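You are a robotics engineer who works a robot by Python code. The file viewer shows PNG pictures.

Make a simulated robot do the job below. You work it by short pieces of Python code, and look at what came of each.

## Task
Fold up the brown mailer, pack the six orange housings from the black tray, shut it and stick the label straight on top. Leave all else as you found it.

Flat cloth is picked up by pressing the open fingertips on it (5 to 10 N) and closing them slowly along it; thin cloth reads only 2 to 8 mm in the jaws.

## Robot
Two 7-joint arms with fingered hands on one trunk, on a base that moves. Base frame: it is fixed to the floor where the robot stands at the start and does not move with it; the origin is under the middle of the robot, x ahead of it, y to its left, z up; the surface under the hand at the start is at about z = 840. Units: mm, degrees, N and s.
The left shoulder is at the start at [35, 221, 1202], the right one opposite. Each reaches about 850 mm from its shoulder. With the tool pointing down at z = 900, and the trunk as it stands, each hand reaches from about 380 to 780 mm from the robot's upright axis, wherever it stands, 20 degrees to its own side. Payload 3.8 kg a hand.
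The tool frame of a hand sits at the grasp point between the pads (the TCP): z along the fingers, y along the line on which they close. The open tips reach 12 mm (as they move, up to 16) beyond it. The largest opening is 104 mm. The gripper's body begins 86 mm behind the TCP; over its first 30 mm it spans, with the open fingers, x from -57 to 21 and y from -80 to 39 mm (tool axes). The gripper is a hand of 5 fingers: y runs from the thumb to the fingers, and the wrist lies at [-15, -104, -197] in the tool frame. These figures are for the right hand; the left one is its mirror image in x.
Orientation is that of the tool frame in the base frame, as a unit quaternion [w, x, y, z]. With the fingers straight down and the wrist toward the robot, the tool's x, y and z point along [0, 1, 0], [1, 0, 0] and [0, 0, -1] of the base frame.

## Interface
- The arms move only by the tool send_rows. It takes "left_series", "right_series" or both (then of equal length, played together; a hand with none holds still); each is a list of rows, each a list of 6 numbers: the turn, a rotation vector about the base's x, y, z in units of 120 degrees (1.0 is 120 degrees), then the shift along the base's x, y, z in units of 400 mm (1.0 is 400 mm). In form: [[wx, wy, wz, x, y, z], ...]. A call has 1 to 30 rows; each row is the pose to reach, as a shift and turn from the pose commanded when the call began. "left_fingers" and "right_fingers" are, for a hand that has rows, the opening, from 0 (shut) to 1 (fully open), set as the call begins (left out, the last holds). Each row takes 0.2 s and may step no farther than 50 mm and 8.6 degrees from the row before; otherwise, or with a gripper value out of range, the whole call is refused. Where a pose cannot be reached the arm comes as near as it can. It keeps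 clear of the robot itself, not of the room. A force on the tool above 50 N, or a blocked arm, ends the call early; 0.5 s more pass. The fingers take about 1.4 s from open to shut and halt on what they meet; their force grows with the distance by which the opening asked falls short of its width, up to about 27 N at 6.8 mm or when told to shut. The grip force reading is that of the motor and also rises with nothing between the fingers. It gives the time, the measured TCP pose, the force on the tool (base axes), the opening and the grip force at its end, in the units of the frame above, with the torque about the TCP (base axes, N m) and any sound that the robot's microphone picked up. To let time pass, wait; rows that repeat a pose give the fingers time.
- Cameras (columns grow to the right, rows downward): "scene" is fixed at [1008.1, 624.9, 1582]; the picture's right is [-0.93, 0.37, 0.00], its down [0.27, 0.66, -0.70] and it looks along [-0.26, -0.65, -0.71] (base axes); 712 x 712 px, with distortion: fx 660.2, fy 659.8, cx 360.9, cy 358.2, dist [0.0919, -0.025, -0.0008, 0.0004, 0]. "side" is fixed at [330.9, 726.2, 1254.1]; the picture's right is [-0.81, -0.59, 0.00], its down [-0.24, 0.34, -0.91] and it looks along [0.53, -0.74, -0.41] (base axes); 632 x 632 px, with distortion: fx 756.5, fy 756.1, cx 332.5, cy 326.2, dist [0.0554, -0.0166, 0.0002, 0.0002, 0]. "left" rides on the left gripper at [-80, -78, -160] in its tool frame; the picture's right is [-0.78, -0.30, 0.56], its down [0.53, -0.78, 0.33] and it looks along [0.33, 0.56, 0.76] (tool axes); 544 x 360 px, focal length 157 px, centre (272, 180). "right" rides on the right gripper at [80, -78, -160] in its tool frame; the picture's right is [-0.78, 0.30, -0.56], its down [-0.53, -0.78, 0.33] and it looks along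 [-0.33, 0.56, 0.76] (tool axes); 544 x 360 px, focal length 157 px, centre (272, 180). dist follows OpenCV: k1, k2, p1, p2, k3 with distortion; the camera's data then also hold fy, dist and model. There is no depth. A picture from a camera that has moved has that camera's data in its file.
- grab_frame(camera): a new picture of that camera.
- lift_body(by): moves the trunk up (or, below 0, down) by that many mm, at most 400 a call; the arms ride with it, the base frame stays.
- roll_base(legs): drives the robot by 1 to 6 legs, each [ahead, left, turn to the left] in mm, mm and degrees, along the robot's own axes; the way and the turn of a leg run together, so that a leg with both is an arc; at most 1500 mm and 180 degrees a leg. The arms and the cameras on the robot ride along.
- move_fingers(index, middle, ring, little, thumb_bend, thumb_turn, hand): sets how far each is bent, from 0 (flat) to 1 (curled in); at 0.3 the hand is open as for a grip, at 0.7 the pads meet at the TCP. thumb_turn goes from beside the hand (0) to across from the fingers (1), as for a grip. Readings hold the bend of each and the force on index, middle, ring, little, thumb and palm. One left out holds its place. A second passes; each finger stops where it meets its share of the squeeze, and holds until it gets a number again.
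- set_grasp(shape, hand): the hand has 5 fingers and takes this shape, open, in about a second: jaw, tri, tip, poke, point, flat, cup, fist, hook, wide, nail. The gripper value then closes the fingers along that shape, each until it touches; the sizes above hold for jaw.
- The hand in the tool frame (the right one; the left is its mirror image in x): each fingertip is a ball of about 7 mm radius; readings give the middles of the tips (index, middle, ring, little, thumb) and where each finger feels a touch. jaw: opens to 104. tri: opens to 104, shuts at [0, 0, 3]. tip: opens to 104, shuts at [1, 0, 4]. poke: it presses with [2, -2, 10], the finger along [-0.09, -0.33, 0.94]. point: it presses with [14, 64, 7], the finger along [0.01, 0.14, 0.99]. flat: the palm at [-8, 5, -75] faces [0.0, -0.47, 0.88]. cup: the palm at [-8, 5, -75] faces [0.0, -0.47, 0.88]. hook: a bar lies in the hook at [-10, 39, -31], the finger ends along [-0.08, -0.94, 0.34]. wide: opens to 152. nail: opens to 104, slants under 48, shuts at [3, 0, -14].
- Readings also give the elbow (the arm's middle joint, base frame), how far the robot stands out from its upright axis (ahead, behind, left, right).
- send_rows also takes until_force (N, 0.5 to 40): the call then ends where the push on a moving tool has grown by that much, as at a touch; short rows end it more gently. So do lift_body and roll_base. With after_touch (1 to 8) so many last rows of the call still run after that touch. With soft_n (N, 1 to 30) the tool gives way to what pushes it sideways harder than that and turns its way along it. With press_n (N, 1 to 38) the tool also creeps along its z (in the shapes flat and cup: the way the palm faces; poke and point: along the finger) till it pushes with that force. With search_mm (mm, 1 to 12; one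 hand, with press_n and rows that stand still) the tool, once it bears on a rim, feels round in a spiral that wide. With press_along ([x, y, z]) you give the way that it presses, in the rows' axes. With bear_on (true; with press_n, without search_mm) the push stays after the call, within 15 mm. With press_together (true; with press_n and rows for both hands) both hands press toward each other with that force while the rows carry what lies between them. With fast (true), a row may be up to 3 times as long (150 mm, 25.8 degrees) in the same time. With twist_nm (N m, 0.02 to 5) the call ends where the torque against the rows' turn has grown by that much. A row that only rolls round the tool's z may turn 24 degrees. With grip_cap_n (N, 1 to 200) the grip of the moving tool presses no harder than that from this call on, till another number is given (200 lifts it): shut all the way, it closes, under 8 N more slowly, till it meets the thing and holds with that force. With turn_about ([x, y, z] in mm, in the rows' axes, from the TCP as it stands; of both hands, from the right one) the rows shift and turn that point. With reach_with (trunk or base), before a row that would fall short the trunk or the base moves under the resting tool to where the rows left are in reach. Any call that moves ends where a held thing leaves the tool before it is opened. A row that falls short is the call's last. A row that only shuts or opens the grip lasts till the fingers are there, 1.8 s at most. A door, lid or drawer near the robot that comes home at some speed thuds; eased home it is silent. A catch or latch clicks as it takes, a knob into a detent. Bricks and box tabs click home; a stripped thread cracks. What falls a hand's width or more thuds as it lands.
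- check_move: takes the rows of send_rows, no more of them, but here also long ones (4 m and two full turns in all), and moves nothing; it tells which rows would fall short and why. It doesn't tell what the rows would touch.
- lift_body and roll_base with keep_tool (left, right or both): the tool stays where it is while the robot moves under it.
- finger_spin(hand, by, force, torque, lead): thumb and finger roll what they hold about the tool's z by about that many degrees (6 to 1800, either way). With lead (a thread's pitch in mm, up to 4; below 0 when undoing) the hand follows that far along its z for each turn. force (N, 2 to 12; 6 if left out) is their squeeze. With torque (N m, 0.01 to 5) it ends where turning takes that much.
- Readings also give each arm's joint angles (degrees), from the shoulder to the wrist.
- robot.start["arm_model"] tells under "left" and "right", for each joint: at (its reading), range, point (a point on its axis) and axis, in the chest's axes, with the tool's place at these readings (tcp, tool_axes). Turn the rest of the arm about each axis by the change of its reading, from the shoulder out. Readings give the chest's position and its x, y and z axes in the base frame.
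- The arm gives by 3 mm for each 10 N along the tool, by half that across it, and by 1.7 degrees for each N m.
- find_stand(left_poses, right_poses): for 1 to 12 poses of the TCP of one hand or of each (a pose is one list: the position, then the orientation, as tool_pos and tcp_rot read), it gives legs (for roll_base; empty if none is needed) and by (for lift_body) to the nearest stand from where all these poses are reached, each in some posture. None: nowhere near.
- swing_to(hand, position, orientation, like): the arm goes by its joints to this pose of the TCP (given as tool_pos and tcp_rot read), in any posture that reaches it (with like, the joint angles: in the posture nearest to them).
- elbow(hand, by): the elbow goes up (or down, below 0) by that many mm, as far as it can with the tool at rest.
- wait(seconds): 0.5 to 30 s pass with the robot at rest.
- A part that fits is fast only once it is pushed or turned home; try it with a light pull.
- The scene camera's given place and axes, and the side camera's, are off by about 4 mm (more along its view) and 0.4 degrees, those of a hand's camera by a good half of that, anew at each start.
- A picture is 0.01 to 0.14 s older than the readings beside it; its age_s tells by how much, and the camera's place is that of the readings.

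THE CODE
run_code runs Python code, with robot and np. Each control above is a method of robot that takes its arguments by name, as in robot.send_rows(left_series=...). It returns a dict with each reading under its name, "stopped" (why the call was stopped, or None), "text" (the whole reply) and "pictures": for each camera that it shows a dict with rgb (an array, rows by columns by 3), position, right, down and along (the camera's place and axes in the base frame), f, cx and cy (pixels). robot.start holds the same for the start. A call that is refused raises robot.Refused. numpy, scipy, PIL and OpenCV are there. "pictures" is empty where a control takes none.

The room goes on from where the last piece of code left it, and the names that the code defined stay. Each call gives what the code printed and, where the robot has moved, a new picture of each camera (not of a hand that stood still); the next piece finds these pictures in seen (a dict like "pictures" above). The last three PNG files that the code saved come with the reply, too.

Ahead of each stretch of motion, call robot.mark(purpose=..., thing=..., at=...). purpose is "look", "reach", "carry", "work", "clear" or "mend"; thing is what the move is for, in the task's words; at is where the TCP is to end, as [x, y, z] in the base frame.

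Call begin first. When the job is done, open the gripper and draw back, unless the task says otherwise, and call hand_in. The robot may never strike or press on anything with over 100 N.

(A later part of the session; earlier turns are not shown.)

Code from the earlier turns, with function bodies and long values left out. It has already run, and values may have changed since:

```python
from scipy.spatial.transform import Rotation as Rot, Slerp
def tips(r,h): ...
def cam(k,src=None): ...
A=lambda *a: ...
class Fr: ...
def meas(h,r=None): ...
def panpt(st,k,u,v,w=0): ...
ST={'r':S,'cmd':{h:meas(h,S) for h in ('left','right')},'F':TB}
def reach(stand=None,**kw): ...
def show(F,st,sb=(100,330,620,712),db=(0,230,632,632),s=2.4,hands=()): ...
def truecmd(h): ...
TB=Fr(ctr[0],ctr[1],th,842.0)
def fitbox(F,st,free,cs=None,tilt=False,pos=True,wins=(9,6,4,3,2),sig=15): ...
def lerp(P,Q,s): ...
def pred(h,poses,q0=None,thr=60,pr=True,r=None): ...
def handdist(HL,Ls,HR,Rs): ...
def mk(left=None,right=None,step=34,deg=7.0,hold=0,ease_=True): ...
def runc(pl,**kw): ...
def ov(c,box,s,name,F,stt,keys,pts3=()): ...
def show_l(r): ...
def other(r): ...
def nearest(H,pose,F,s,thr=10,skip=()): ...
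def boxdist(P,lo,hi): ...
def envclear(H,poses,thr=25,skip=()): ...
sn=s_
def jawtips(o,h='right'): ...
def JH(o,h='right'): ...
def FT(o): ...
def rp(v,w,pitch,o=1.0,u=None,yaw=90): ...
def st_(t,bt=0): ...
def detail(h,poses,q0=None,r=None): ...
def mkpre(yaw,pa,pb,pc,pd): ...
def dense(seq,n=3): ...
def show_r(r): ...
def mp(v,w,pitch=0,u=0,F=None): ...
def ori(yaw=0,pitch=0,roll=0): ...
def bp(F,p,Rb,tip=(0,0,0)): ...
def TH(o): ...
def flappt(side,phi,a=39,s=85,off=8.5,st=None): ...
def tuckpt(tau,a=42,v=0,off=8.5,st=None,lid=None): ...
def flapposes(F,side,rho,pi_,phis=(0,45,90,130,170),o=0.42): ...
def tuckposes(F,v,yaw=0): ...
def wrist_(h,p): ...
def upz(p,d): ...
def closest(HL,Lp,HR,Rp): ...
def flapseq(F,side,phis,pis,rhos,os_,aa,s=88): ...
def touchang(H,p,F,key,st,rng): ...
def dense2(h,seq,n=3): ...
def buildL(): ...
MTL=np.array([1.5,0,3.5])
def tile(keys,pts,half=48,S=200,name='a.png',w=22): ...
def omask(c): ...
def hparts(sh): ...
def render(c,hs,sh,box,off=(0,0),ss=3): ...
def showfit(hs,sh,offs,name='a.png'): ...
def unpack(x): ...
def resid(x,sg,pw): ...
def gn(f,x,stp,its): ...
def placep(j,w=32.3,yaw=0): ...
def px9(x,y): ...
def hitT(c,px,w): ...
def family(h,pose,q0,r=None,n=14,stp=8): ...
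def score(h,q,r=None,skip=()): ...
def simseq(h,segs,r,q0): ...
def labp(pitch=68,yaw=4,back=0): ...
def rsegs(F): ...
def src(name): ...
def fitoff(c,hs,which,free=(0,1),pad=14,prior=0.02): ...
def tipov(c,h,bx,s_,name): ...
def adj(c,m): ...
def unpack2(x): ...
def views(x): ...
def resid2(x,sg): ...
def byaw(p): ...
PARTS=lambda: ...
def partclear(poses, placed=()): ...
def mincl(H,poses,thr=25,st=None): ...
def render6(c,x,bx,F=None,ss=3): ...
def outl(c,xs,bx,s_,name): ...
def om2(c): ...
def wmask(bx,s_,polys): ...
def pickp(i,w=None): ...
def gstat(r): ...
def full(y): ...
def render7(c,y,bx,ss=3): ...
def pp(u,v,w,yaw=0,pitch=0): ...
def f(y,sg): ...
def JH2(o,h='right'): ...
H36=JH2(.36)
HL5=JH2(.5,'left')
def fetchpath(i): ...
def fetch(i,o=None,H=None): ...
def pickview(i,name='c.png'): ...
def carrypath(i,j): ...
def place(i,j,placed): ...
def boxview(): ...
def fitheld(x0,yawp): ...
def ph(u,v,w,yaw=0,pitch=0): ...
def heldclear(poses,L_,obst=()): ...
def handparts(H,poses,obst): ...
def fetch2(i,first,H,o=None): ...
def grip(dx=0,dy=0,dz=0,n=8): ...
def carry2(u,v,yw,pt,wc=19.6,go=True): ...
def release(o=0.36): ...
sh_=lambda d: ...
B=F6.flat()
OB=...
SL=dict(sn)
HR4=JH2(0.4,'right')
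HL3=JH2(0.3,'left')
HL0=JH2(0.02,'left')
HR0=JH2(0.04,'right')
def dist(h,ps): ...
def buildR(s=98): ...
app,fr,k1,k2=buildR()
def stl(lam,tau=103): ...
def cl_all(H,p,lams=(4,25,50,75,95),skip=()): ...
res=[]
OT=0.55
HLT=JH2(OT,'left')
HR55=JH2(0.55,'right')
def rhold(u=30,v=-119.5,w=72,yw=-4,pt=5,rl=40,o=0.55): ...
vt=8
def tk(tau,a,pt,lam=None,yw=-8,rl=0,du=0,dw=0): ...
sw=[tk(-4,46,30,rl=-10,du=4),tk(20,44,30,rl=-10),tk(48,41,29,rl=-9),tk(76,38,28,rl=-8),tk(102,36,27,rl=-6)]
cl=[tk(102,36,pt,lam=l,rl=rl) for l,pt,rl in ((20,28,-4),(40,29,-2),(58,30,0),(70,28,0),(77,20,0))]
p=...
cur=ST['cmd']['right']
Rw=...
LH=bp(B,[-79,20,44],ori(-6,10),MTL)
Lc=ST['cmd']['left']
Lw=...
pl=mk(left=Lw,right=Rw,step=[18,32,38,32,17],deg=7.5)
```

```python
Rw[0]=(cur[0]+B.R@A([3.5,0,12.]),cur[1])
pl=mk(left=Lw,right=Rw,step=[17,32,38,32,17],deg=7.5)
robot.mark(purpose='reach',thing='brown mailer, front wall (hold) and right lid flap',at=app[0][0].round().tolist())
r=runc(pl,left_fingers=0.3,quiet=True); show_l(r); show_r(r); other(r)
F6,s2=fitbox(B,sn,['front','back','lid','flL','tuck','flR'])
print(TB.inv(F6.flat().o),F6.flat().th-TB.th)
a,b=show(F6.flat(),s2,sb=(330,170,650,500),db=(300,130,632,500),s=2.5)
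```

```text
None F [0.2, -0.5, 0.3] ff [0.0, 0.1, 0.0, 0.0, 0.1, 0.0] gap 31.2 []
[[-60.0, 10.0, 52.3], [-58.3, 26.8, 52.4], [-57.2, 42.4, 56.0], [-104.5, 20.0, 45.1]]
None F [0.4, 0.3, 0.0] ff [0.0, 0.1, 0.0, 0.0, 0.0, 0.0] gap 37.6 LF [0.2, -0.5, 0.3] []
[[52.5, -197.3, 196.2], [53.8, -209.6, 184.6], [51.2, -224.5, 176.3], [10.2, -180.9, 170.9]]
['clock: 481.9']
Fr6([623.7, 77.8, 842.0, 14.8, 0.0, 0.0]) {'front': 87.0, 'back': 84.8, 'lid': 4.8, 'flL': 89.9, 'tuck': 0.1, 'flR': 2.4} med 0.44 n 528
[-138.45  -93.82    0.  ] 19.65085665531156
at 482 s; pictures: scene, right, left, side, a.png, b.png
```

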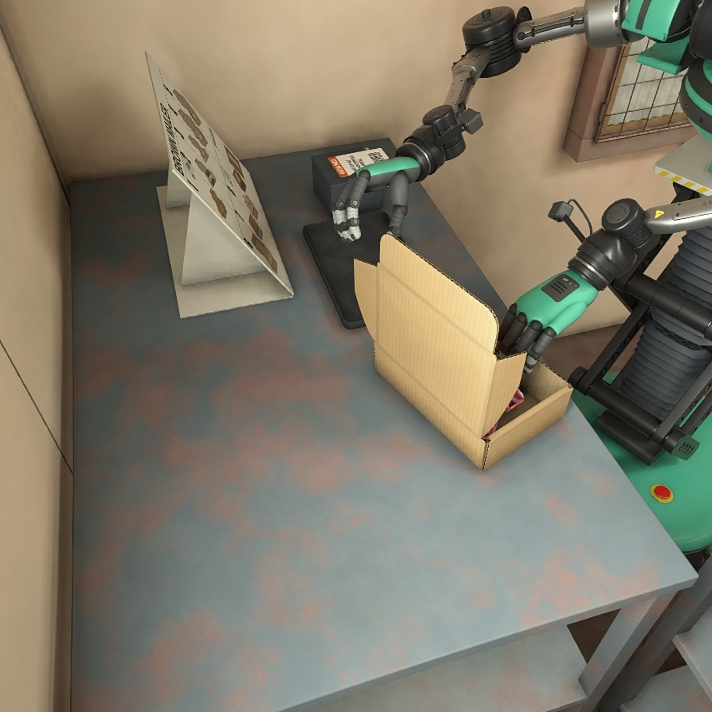

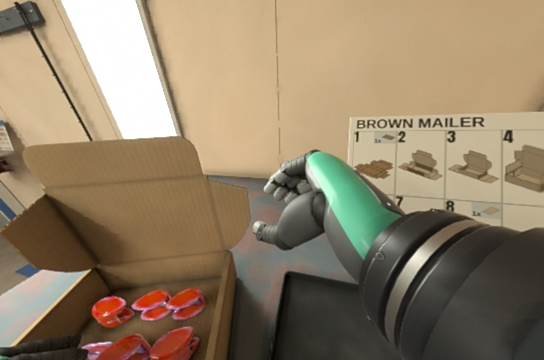

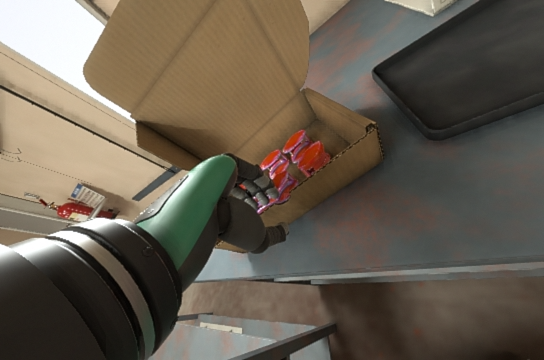

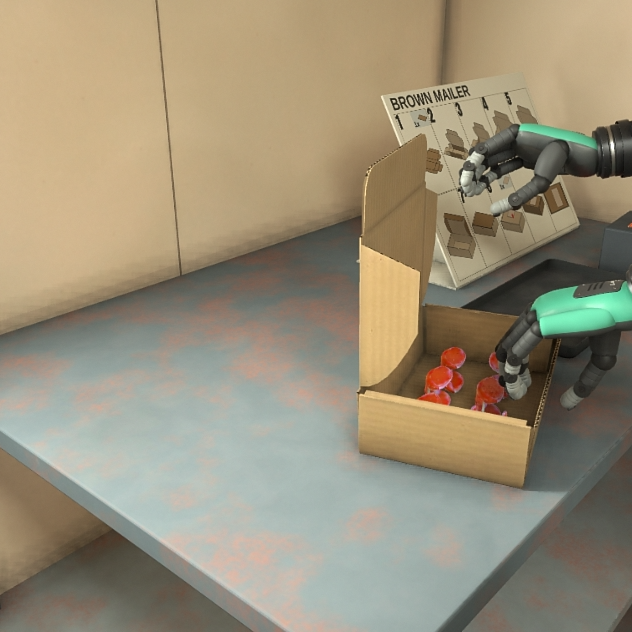

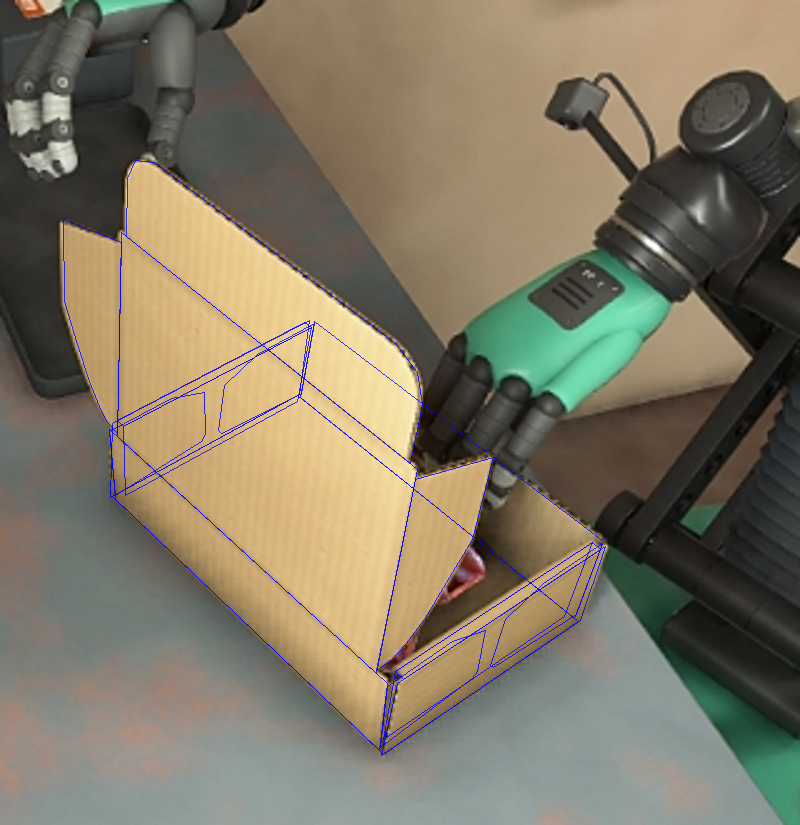

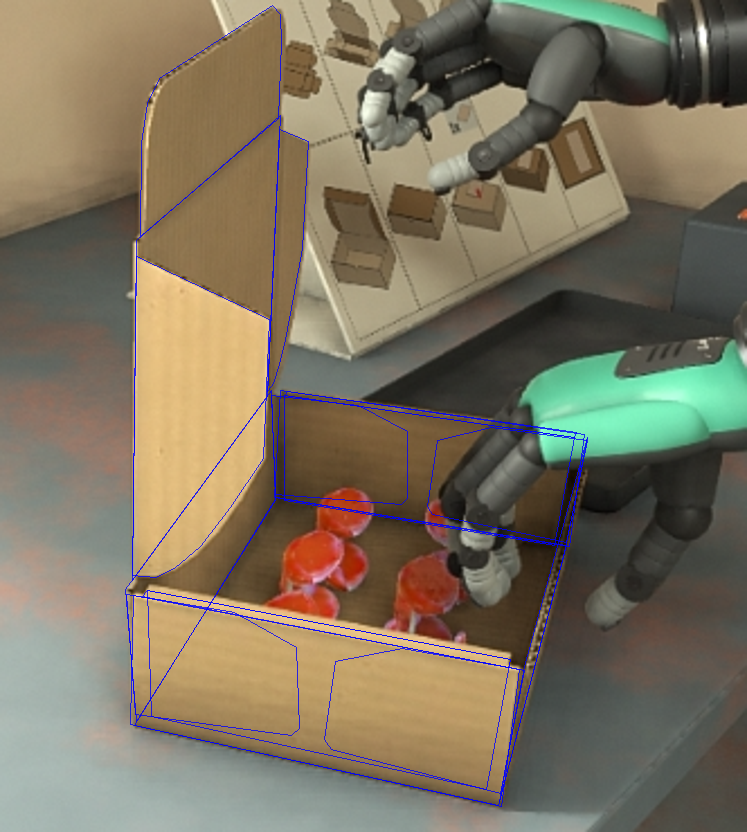

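```python
B=F6.flat(); sn.update(s2)
for h in ('left','right'):
    c_,m_=ST['cmd'][h],meas(h); print(h,(B.inv(m_[0])-B.inv(c_[0])).round(1),np.degrees(Rot.from_matrix(m_[1]@c_[1].T).as_rotvec()).round(1),ST['r'][h+'_joint angles'])
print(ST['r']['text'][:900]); print(src('truecmd')); print(src('rows'))
```

```text
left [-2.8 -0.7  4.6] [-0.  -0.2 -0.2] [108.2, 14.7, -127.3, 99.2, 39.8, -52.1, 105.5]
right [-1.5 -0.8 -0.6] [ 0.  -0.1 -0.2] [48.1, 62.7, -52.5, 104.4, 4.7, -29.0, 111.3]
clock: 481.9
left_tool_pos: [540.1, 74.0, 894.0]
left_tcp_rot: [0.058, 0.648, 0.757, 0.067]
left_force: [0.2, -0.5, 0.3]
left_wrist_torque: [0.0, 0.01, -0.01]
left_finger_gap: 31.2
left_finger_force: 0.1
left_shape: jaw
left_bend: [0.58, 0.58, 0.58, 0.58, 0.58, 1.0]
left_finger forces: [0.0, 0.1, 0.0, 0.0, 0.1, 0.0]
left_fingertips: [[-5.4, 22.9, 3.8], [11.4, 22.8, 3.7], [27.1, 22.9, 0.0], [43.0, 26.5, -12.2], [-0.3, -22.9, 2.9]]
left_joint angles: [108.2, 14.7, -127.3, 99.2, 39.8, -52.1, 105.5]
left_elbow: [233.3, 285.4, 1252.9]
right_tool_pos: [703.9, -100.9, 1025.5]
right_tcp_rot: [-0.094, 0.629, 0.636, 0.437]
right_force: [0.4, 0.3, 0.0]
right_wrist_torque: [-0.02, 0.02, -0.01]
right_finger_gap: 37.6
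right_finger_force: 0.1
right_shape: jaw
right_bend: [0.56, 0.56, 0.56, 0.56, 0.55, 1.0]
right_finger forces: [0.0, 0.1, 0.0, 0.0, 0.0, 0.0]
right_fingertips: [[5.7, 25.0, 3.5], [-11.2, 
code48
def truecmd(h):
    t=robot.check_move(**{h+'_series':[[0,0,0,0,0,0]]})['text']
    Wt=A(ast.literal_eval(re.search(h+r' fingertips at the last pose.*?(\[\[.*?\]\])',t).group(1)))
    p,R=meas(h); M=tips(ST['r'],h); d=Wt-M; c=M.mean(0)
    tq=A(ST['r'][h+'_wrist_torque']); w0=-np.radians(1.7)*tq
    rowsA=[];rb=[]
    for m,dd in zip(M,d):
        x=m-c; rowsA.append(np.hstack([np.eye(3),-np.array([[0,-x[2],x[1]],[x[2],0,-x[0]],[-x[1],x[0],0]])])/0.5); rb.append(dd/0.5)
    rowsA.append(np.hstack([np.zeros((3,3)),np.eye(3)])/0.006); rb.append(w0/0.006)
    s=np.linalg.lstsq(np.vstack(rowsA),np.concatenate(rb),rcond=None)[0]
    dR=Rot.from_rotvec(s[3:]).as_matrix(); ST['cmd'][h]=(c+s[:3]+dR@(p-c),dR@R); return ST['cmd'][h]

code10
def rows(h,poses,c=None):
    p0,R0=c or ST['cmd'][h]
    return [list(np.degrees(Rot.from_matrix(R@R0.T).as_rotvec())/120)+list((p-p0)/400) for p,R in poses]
at 482 s; pictures: none, as the robot has not moved
```

```python
for h in ('left','right'):
    old=ST['cmd'][h]; c_=truecmd(h); print(h,'shift',(B.inv(c_[0])-B.inv(old[0])).round(1),'meas-cmd',(B.inv(meas(h)[0])-B.inv(c_[0])).round(1))
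app,fr,k1,k2=buildR()
print(panpt(sn,'front',-76.5-44,0,0), flappt('R',0,a=44,s=98), flappt('R',0,a=44,s=98,st=sn))
```

```text
left shift [-2.9  0.   2.3] meas-cmd [ 0.1 -0.7  2.3]
right shift [-1.5  0.4 -0.8] meas-cmd [-0.1 -1.2  0.2]
[-78.82   0.    44.84] [  91.37 -151.5   162.58] [  91.52 -151.5   162.57]
at 482 s; pictures: scene, side
```

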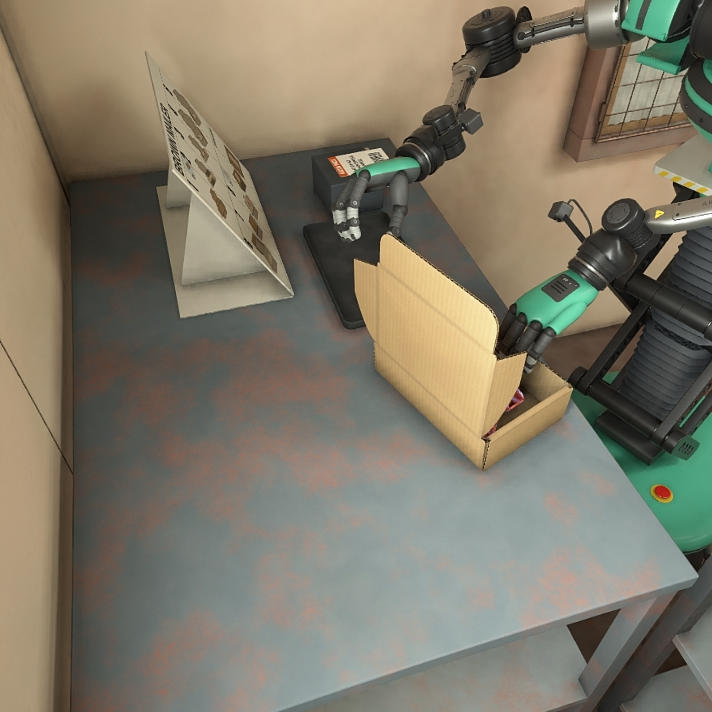

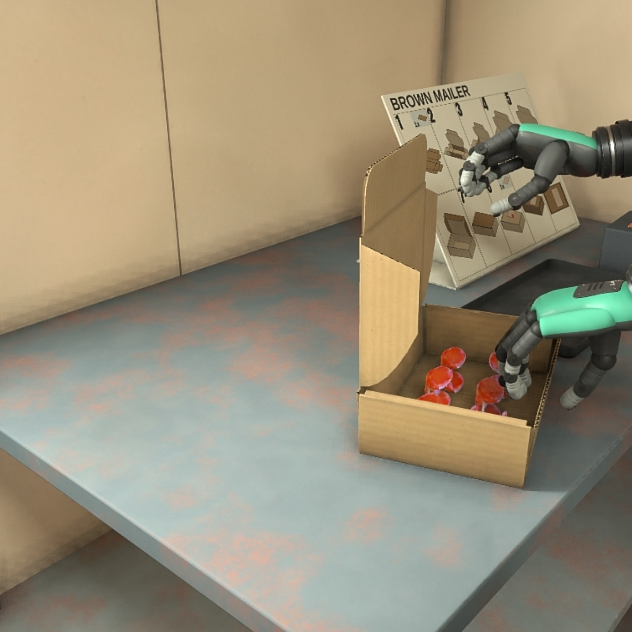

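```python
LH=bp(B,[-78.8,20,42.5],ori(-1,10),MTL); Lc=ST['cmd']['left']
Lr=[lerp(Lc,LH,0.7),LH,LH,LH,LH,upz(LH,-4),upz(LH,-8),upz(LH,-8)]
Rc=ST['cmd']['right']; s_=A([.06,.18,.34,.5,.66,.82,.94,1.])
Rr=[lerp(Rc,app[1],t) for t in s_]
print(mincl(HR4,Rr),nearest(HL0,LH,B,sn,thr=5))
robot.mark(purpose='reach',thing='brown mailer, front wall (hold) and right lid flap',at=app[1][0].round().tolist())
r=runc({'left':Lr,'right':Rr},left_fingers=0.0,right_fingers=0.4,grip_cap_n=200,quiet=True); show_l(r); show_r(r); other(r)
F6,s2=fitbox(B,sn,['front','back','lid','flL','tuck','flR'])
print(TB.inv(F6.flat().o),F6.flat().th-TB.th)
a,b=show(F6.flat(),s2,sb=(330,170,650,500),db=(300,130,632,500),s=2.5)
```

```text
('thumbD-flR', 13.3) {'indexD-front': -0.1, 'middleD-front': 0.2, 'ringD-front': 1.0, 'littleD-front': 1.7, 'thumbD-front': 0.3}
None F [-0.1, 0.0, -0.6] ff [11.2, 6.7, 2.8, 1.5, 22.8, 0.0] gap 0.2 []
[[-74.9, 13.9, 36.7], [-74.0, 28.2, 35.7], [-75.8, 43.9, 40.0], [-86.7, 16.9, 35.9]]
None F [-0.4, 0.5, 0.1] ff [0.1, 0.0, 0.1, 0.1, 0.0, 0.0] gap 41.1 LF [-0.1, 0.0, -0.6] []
[[109.1, -200.6, 195.6], [109.7, -211.9, 183.5], [106.9, -225.7, 173.5], [66.4, -179.9, 165.9]]
['clock: 484.0']
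Fr6([623.1, 78.4, 842.0, 15.7, 0.0, 0.0]) {'front': 86.9, 'back': 85.3, 'lid': 4.0, 'flL': 89.6, 'tuck': 0.4, 'flR': 2.8} med 0.42 n 487
[-139.07  -93.24    0.  ] 20.574383441227805
at 484 s; pictures: scene, right, left, side, a.png, b.png
```

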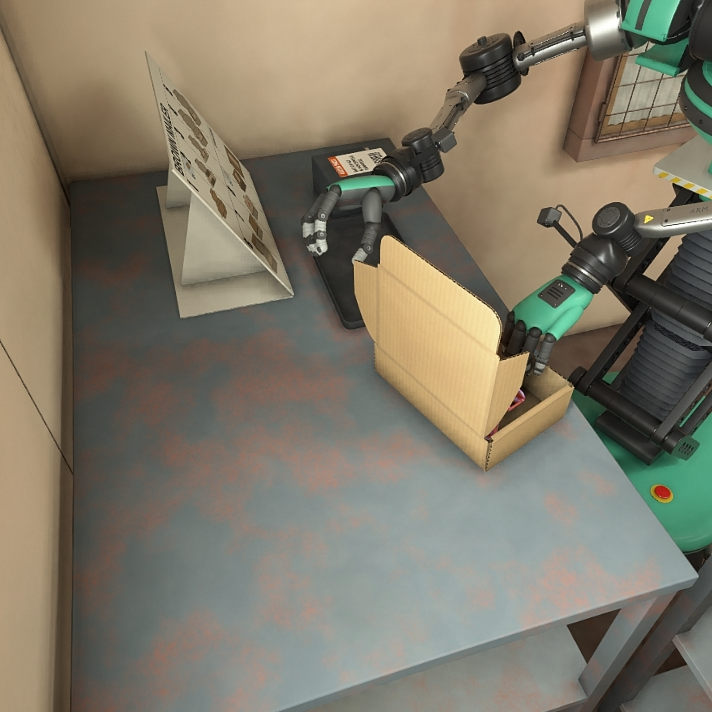

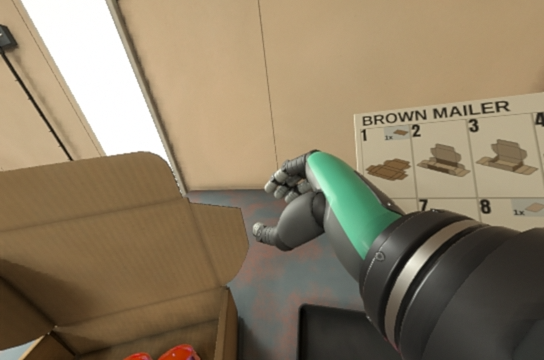

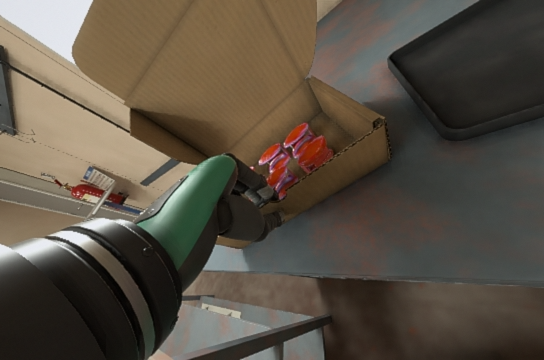

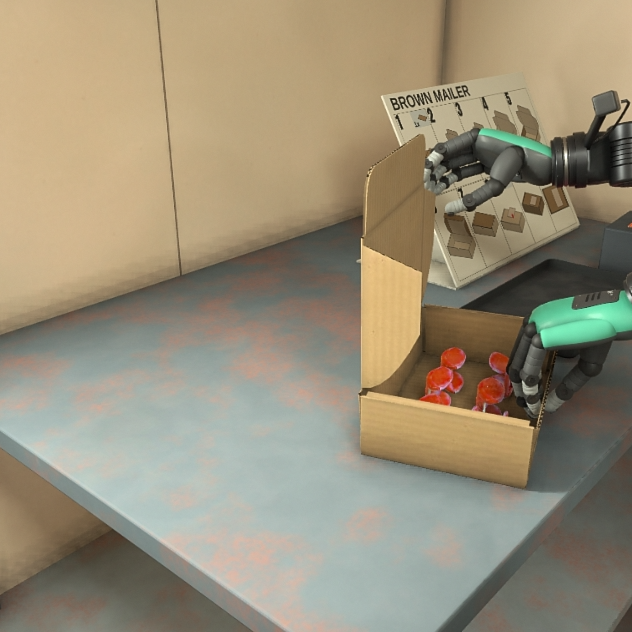

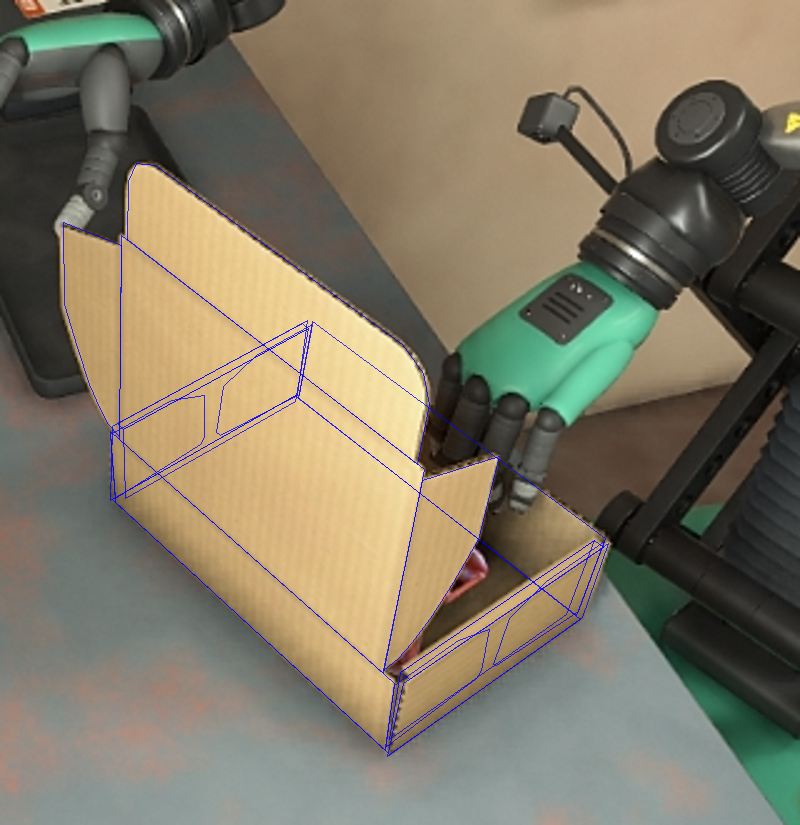

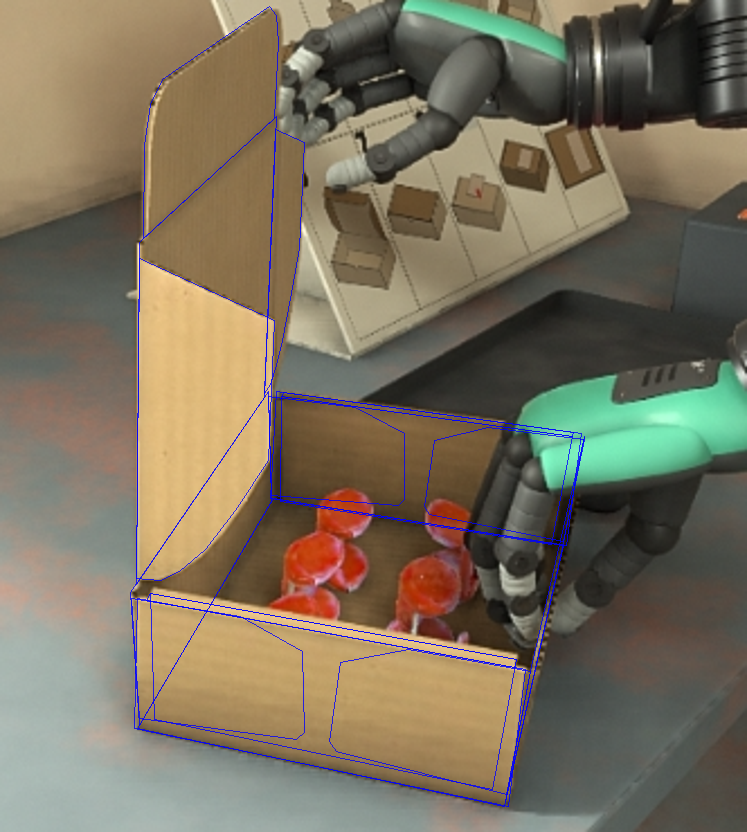

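```python
B=F6.flat(); sn.update(s2); SL=dict(sn); SL.update(flR=0,tuck=0)
app,fr,k1,k2=buildR()
pl=mk(right=fr,step=[11,12,12,12,12,12],deg=5)
n=len(pl['right']); Lc=ST['cmd']['left']
pl['left']=[upz(Lc,-4.5)]+[upz(Lc,-9)]*(n-1)
print(n,[np.round(B.inv(p[0]+p[1]@TH(.4))).tolist() for p in pl['right'][:5]])
robot.mark(purpose='work',thing='brown mailer, right lid flap',at=fr[-1][0].round().tolist())
r=runc(pl,quiet=True); show_l(r); show_r(r); print(r['right_touch']); other(r)
s=dict(sn); s['flR']=125
F6,s2=fitbox(B,s,['lid','flL','tuck','flR'],tilt=True,wins=(14,9,6,4,3,2))
a,b=show(F6,s2,sb=(330,170,650,500),db=(300,130,632,500),s=2.5)
c=cam('left'); ov(c,(170,0,400,200),4,'c.png',F6,s2,['flR','lid'])
```

```text
13 [[66.0, -177.0, 165.0], [72.0, -171.0, 164.0], [79.0, -163.0, 164.0], [86.0, -155.0, 163.0], [84.0, -151.0, 163.0]]
None F [-2.0, 0.9, 14.6] ff [16.4, 8.4, 3.6, 0.5, 29.9, 0.1] gap 0.2 []
[[-72.6, 9.9, 35.1], [-72.8, 27.1, 35.5], [-73.8, 45.5, 37.8], [-83.9, 16.4, 33.8]]
None F [0.5, -0.3, -0.3] ff [0.1, 0.0, 0.0, 0.4, 0.0, 0.0] gap 42.3 LF [-2.0, 0.9, 14.6] []
[[99.3, -103.9, 178.9], [99.8, -112.9, 164.9], [98.1, -125.3, 153.1], [46.0, -91.0, 163.3]]
[None, None, None, [-44.0, 27.0, -23.6], None]
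['clock: 487.9']
Fr6([623.3, 83.5, 843.2, 19.3, 1.3, 0.1]) {'lid': 8.2, 'flL': 89.5, 'tuck': -0.0, 'flR': 127.4} med 0.45 n 449
at 488 s; pictures: scene, right, side, a.png, b.png, c.png
```

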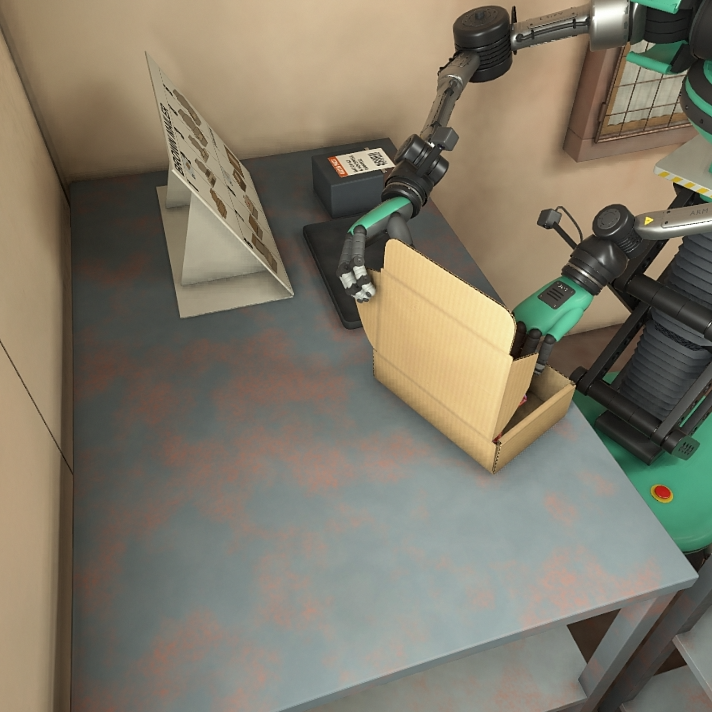

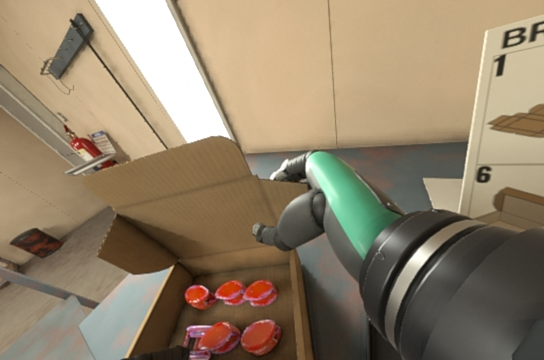

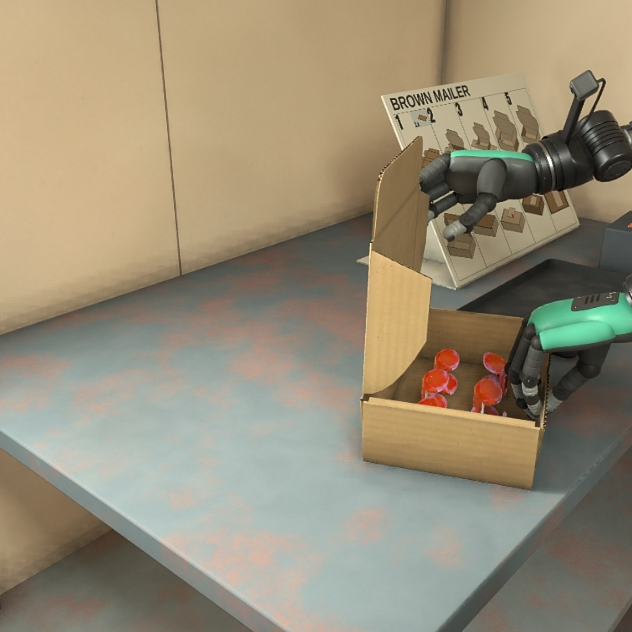

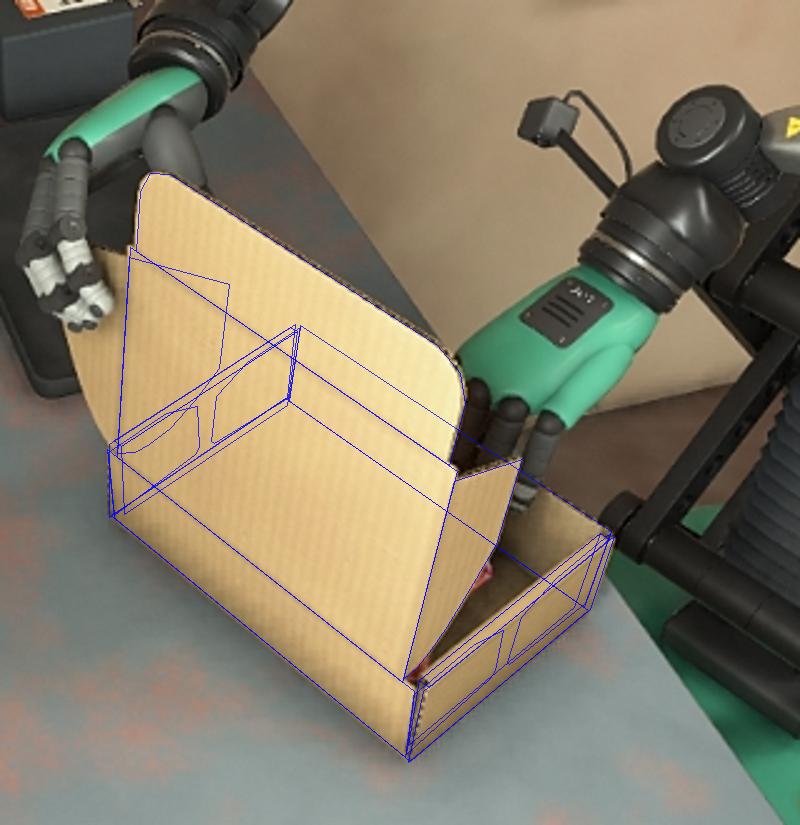

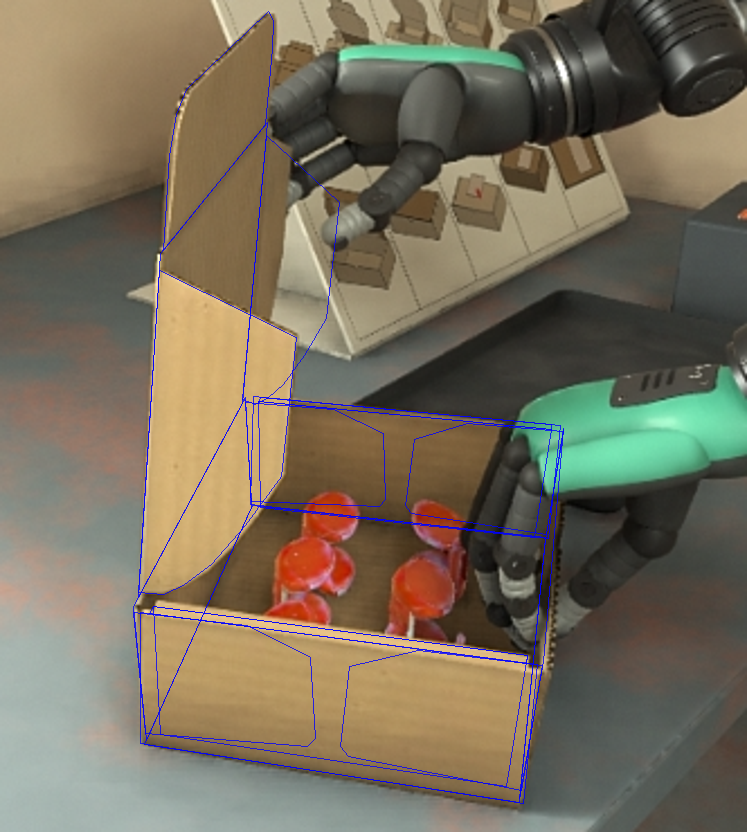

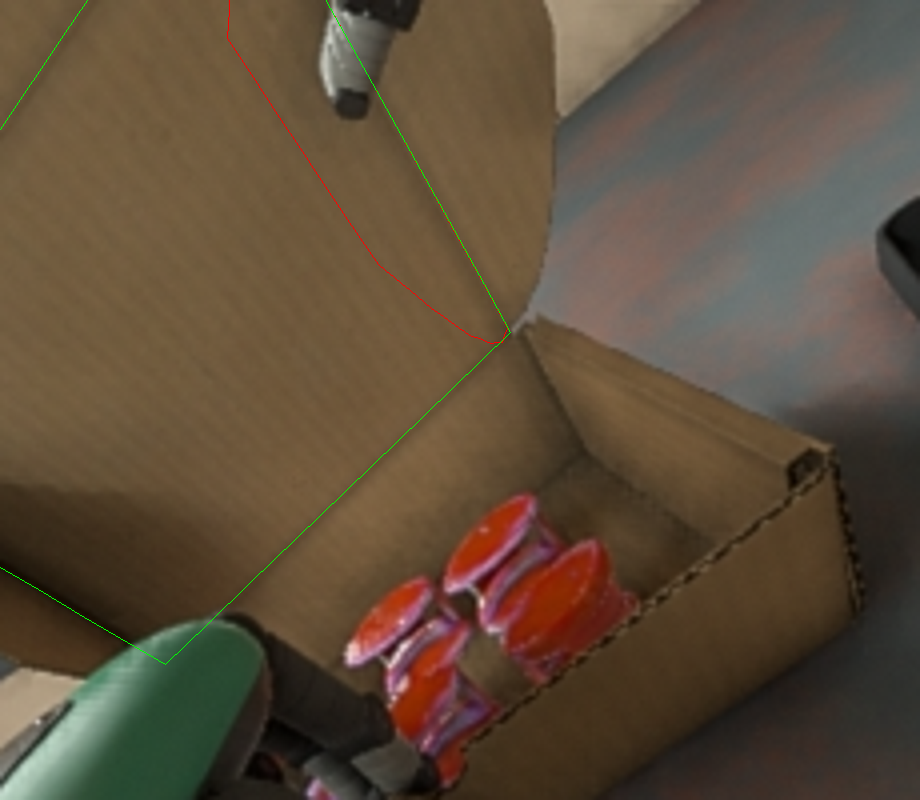

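```python
s=dict(sn); s['flR']=3; s['lid']=8
F6,s2=fitbox(F6,s,['front','back','lid','flL','tuck','flR'],tilt=True,wins=(9,6,4,3,2))
print(np.round([TB.inv(F6.p(p)) for p in ([78,120,0],[78,-120,0],[-78,120,0],[-78,-120,0])],1).tolist())
a,b=show(F6,s2,sb=(330,170,650,500),db=(300,130,632,500),s=2.5)
c=cam('left'); ov(c,(170,0,400,200),4,'c.png',F6,s2,['flR','lid','outR','front'])
print(np.round([F6.inv(p) for p in tips(ST['r'],'left')],1).tolist()); print(np.round([F6.inv(p) for p in tips(ST['r'],'right')],1).tolist())
print(ST['r']['left_wrist_torque'],ST['r']['left_force'])
```

```text
Fr6([623.6, 83.8, 844.0, 19.2, 2.0, 0.1]) {'front': 84.2, 'back': 87.1, 'lid': 6.9, 'flL': 89.5, 'tuck': 0.3, 'flR': 4.9} med 0.46 n 453
[[-116.6, 53.5, -0.5], [-19.0, -165.7, -1.0], [-259.0, -9.9, 5.0], [-161.4, -229.1, 4.5]]
[[-75.3, 9.4, 30.5], [-74.5, 26.4, 30.8], [-74.4, 44.9, 33.1], [-75.8, 58.9, 46.5], [-86.1, 16.5, 28.8]]
[[84.4, -114.3, 180.2], [84.8, -123.3, 166.2], [82.9, -135.6, 154.3], [78.3, -154.2, 147.6], [32.5, -98.2, 162.7]]
[-0.04, 0.05, -0.05] [-2.0, 0.9, 14.6]
at 488 s; pictures: a.png, b.png, c.png
```

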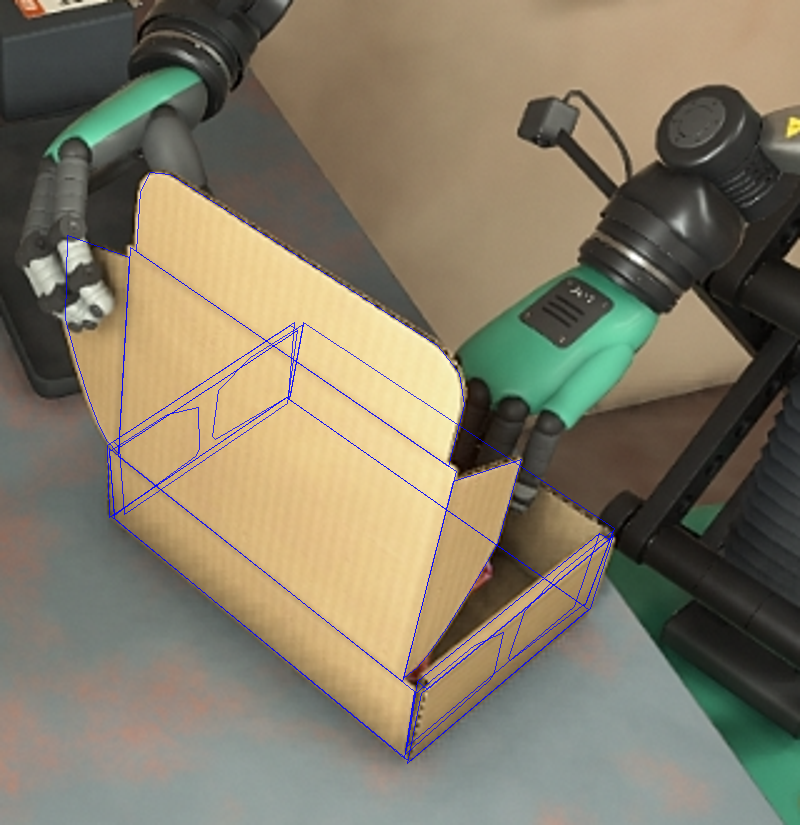

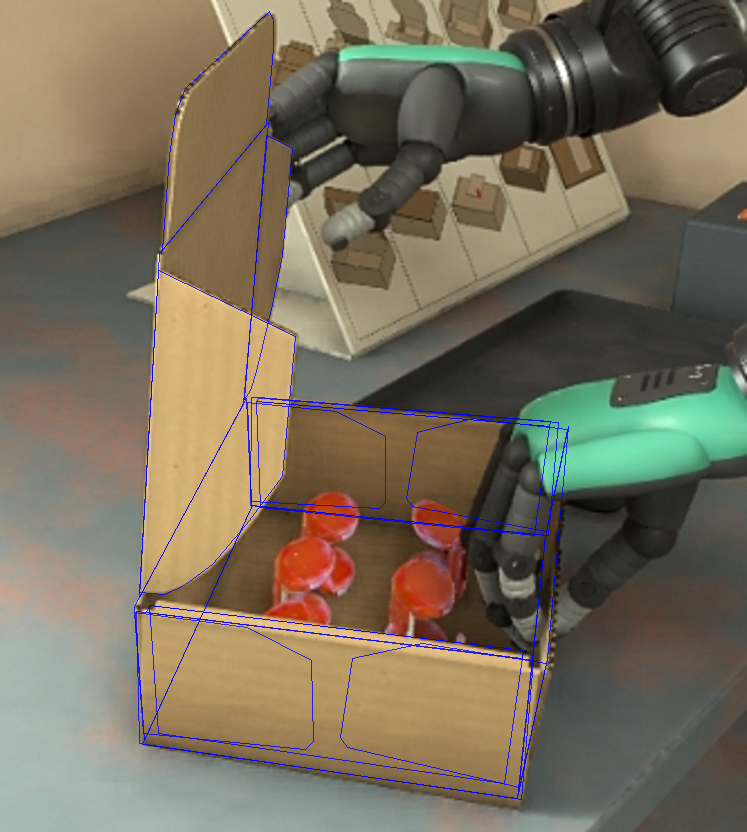

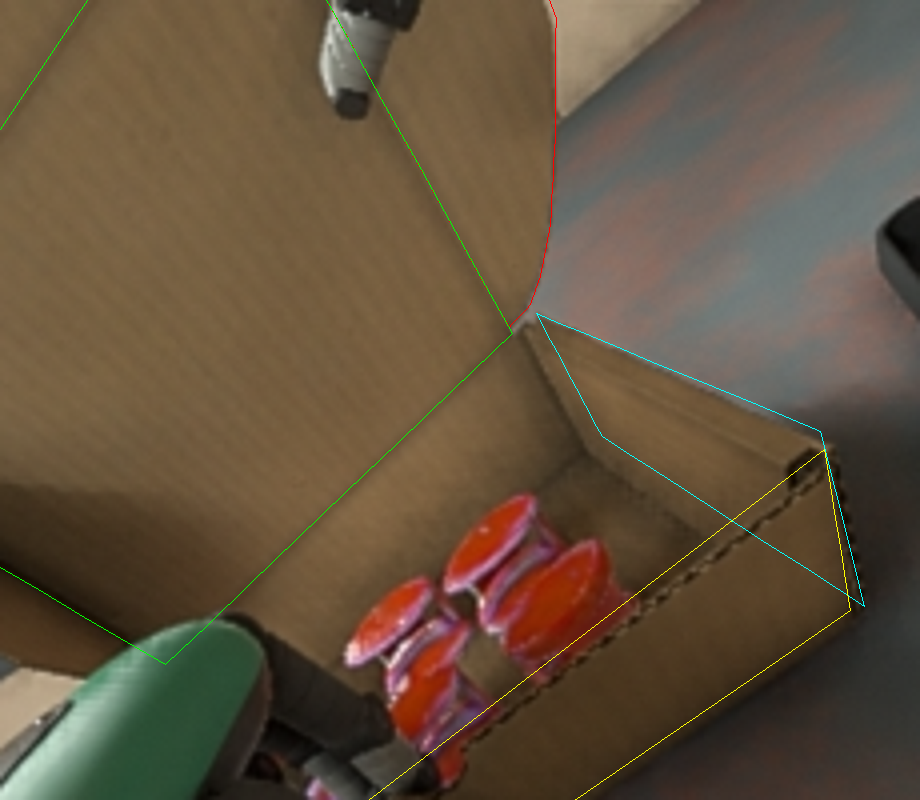

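```python
s=dict(sn); s.update(flR=4,lid=7)
F6,s2=fitbox(F6.flat(),s,['front','back','lid','flL','tuck','flR'],wins=(9,6,4,3,2))
B=F6.flat(); sn.update(s2); print(TB.inv(B.o),B.th-TB.th)
a,b=show(B,sn,sb=(330,170,650,500),db=(300,130,632,500),s=2.5)
print(np.round([B.inv(p) for p in tips(ST['r'],'left')],1).tolist()); print(np.round([B.inv(p) for p in tips(ST['r'],'right')],1).tolist())
SL=dict(sn); SL.update(flR=0,tuck=0,lid=89.4-sn['back'])
S_=90; W_=64.6+S_
def tp_(u,v,pt=38,rl=48,w=None): return bp(B,[u,v,W_ if w is None else w],ori(0,pt,rl),TH(.4))
print(flappt('R',0,a=54,s=S_,off=0))
for u,v in ((108,-182),(110,-170),(108,-166),(100,-162),(92,-158),(76,-151)):
    p=tp_(u,v); t=touchang(HR4,p,B,'flR',SL,range(0,180,2)); s=dict(SL); s['flR']=t
    print(u,v,t,nearest(HR4,p,B,s,thr=9))
```

```text
Fr6([623.9, 83.8, 842.0, 19.2, 0.0, 0.0]) {'front': 86.4, 'back': 84.8, 'lid': 7.3, 'flL': 89.6, 'tuck': 0.2, 'flR': 5.5} med 0.45 n 444
[-138.77  -87.81    0.  ] 24.075280081036436
[[-74.4, 9.5, 35.1], [-73.5, 26.6, 35.5], [-73.3, 45.1, 37.8], [-74.2, 59.0, 51.2], [-85.2, 16.7, 33.8]]
[[90.3, -114.6, 178.9], [90.2, -123.6, 164.9], [87.8, -135.9, 153.1], [83.0, -154.5, 146.5], [37.8, -98.5, 163.3]]
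[  83.19 -161.5   154.64]
108 -182 0 {}
110 -170 0 {'thumbM-flR': 6.7, 'thumbD-flR': 7.2}
108 -166 0 {'thumbM-flR': 2.2, 'thumbD-flR': 2.7}
100 -162 10 {'thumbM-flR': 0.2, 'thumbD-flR': 1.4}
92 -158 22 {'thumbP-flR': 8.0, 'thumbM-flR': 1.1, 'thumbD-flR': 3.4}
76 -151 40 {'thumbM-flR': 1.6, 'thumbD-flR': 3.0}
at 488 s; pictures: a.png, b.png
```

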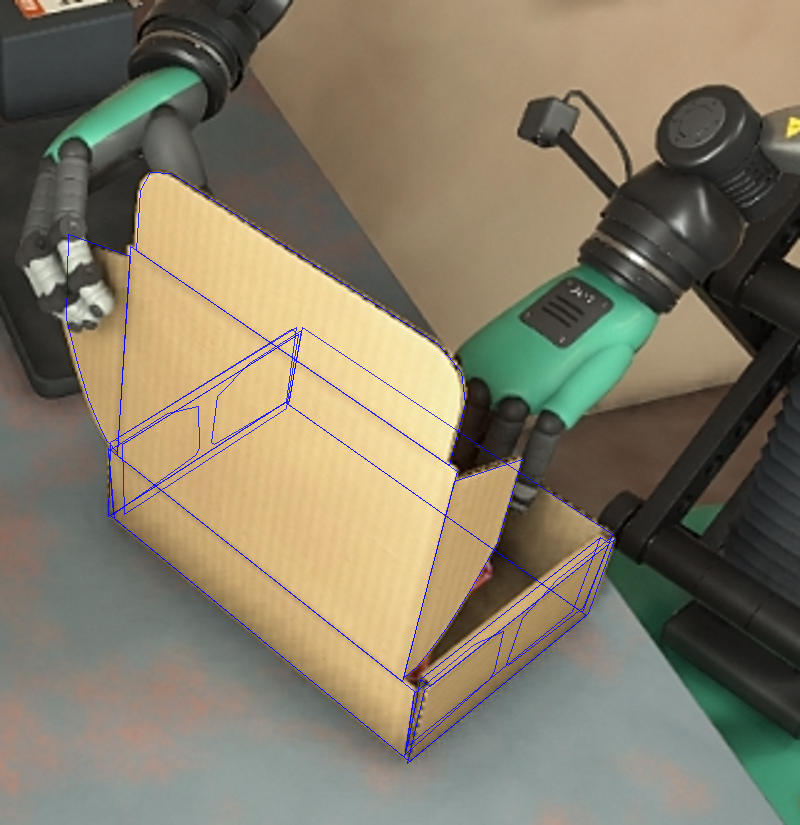

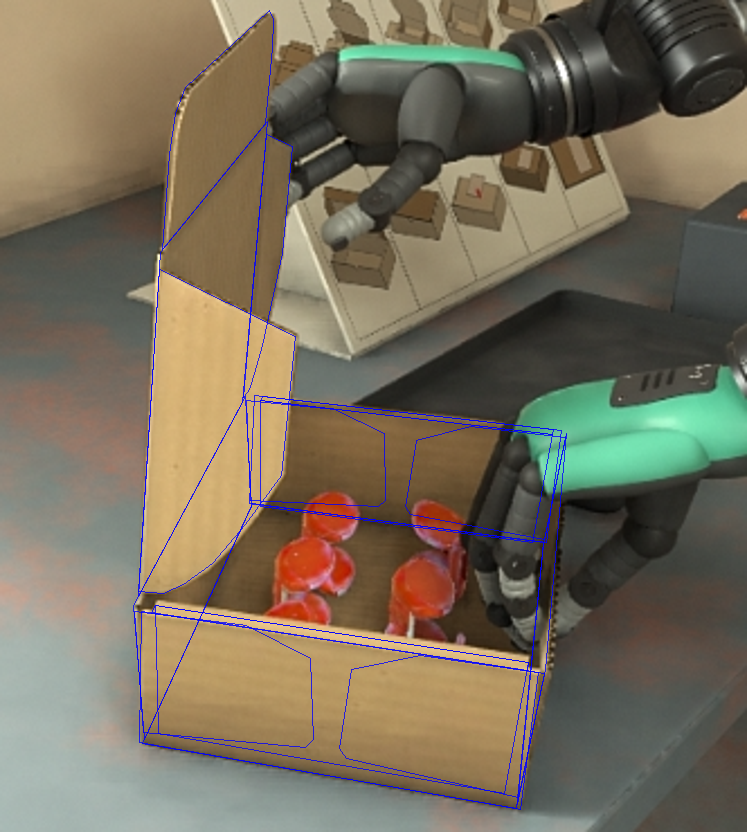

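```python
way=[tp_(50,-128,23,55,161),tp_(58,-176,31,51,157),tp_(86,-189,36,49),tp_(108,-180,38,48),tp_(108,-167.5,38,48)]
pl=mk(right=way,step=[16,22,20,16,10],deg=5)
for p in pl['right']: print(np.round(B.inv(p[0]+p[1]@TH(.4))).tolist(),mincl(HR4,[p],st=SL),mincl(HR4,[p],st=sn))
print(dist('right',way),envclear(HR4,pl['right'],thr=40)); pred('right',way)
assert mincl(HR4,pl['right'][3:-2],st=SL)[1]>4
robot.mark(purpose='mend',thing='brown mailer, right lid flap',at=way[-1][0].round().tolist())
r=runc(pl,quiet=True); show_r(r); print(r['right_touch']); other(r)
F6,s2=fitbox(B,SL,['front','back','lid','flL','tuck','flR'])
a,b=show(F6.flat(),s2,sb=(330,170,650,500),db=(300,130,632,500),s=2.5)
c=cam('right'); ov(c,(170,130,370,330),4.5,'c.png',F6,s2,['flR','lid'])
```

```text
[40.0, -106.0, 163.0] ('littleD-flR', -5.8) ('littleD-flR', 3.1)
[46.0, -118.0, 162.0] ('ringD-flR', 6.0) ('littleD-flR', 13.3)
[51.0, -134.0, 160.0] ('indexD-flR', 11.8) ('thumbD-flR', 16.1)
[54.0, -155.0, 159.0] ('indexD-flR', 16.0) ('thumbD-flR', 10.7)
[58.0, -176.0, 157.0] ('thumbD-flR', 20.1) ('thumbD-flR', 12.6)
[77.0, -185.0, 155.0] ('thumbD-flR', 15.2) ('thumbD-flR', 14.7)
[94.0, -186.0, 155.0] ('thumbD-flR', 17.6) ('thumbD-flR', 20.4)
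[108.0, -179.0, 155.0] ('thumbM-flR', 14.4) ('thumbM-flR', 19.0)
[108.0, -171.0, 155.0] ('thumbM-flR', 7.0) ('thumbM-flR', 12.3)
[108.0, -168.0, 155.0] ('thumbM-flR', 3.5) ('thumbM-flR', 8.9)
[518, 514, 532, 546, 544] {}
  right q_end [61, 41, -57, 69, 20, -12, 93] margin [85, 64, 51, 65, 111, 103, 78] {}
None F [-0.9, 0.7, 0.1] ff [0.0, 0.0, 0.0, 0.1, 0.1, 0.1] gap 42.0 LF [-2.0, 1.7, 15.0] []
[[151.9, -189.0, 181.6], [152.4, -199.9, 169.1], [149.8, -213.5, 158.7], [106.4, -167.5, 154.5]]
Traceback (most recent call last):
  File "code288", line 7, in <module>
    r=runc(pl,quiet=True); show_r(r); print(r['right_touch']); other(r)
                                            ~^^^^^^^^^^^^^^^
KeyError: 'right_touch'
at 490 s; pictures: scene, right, side
```

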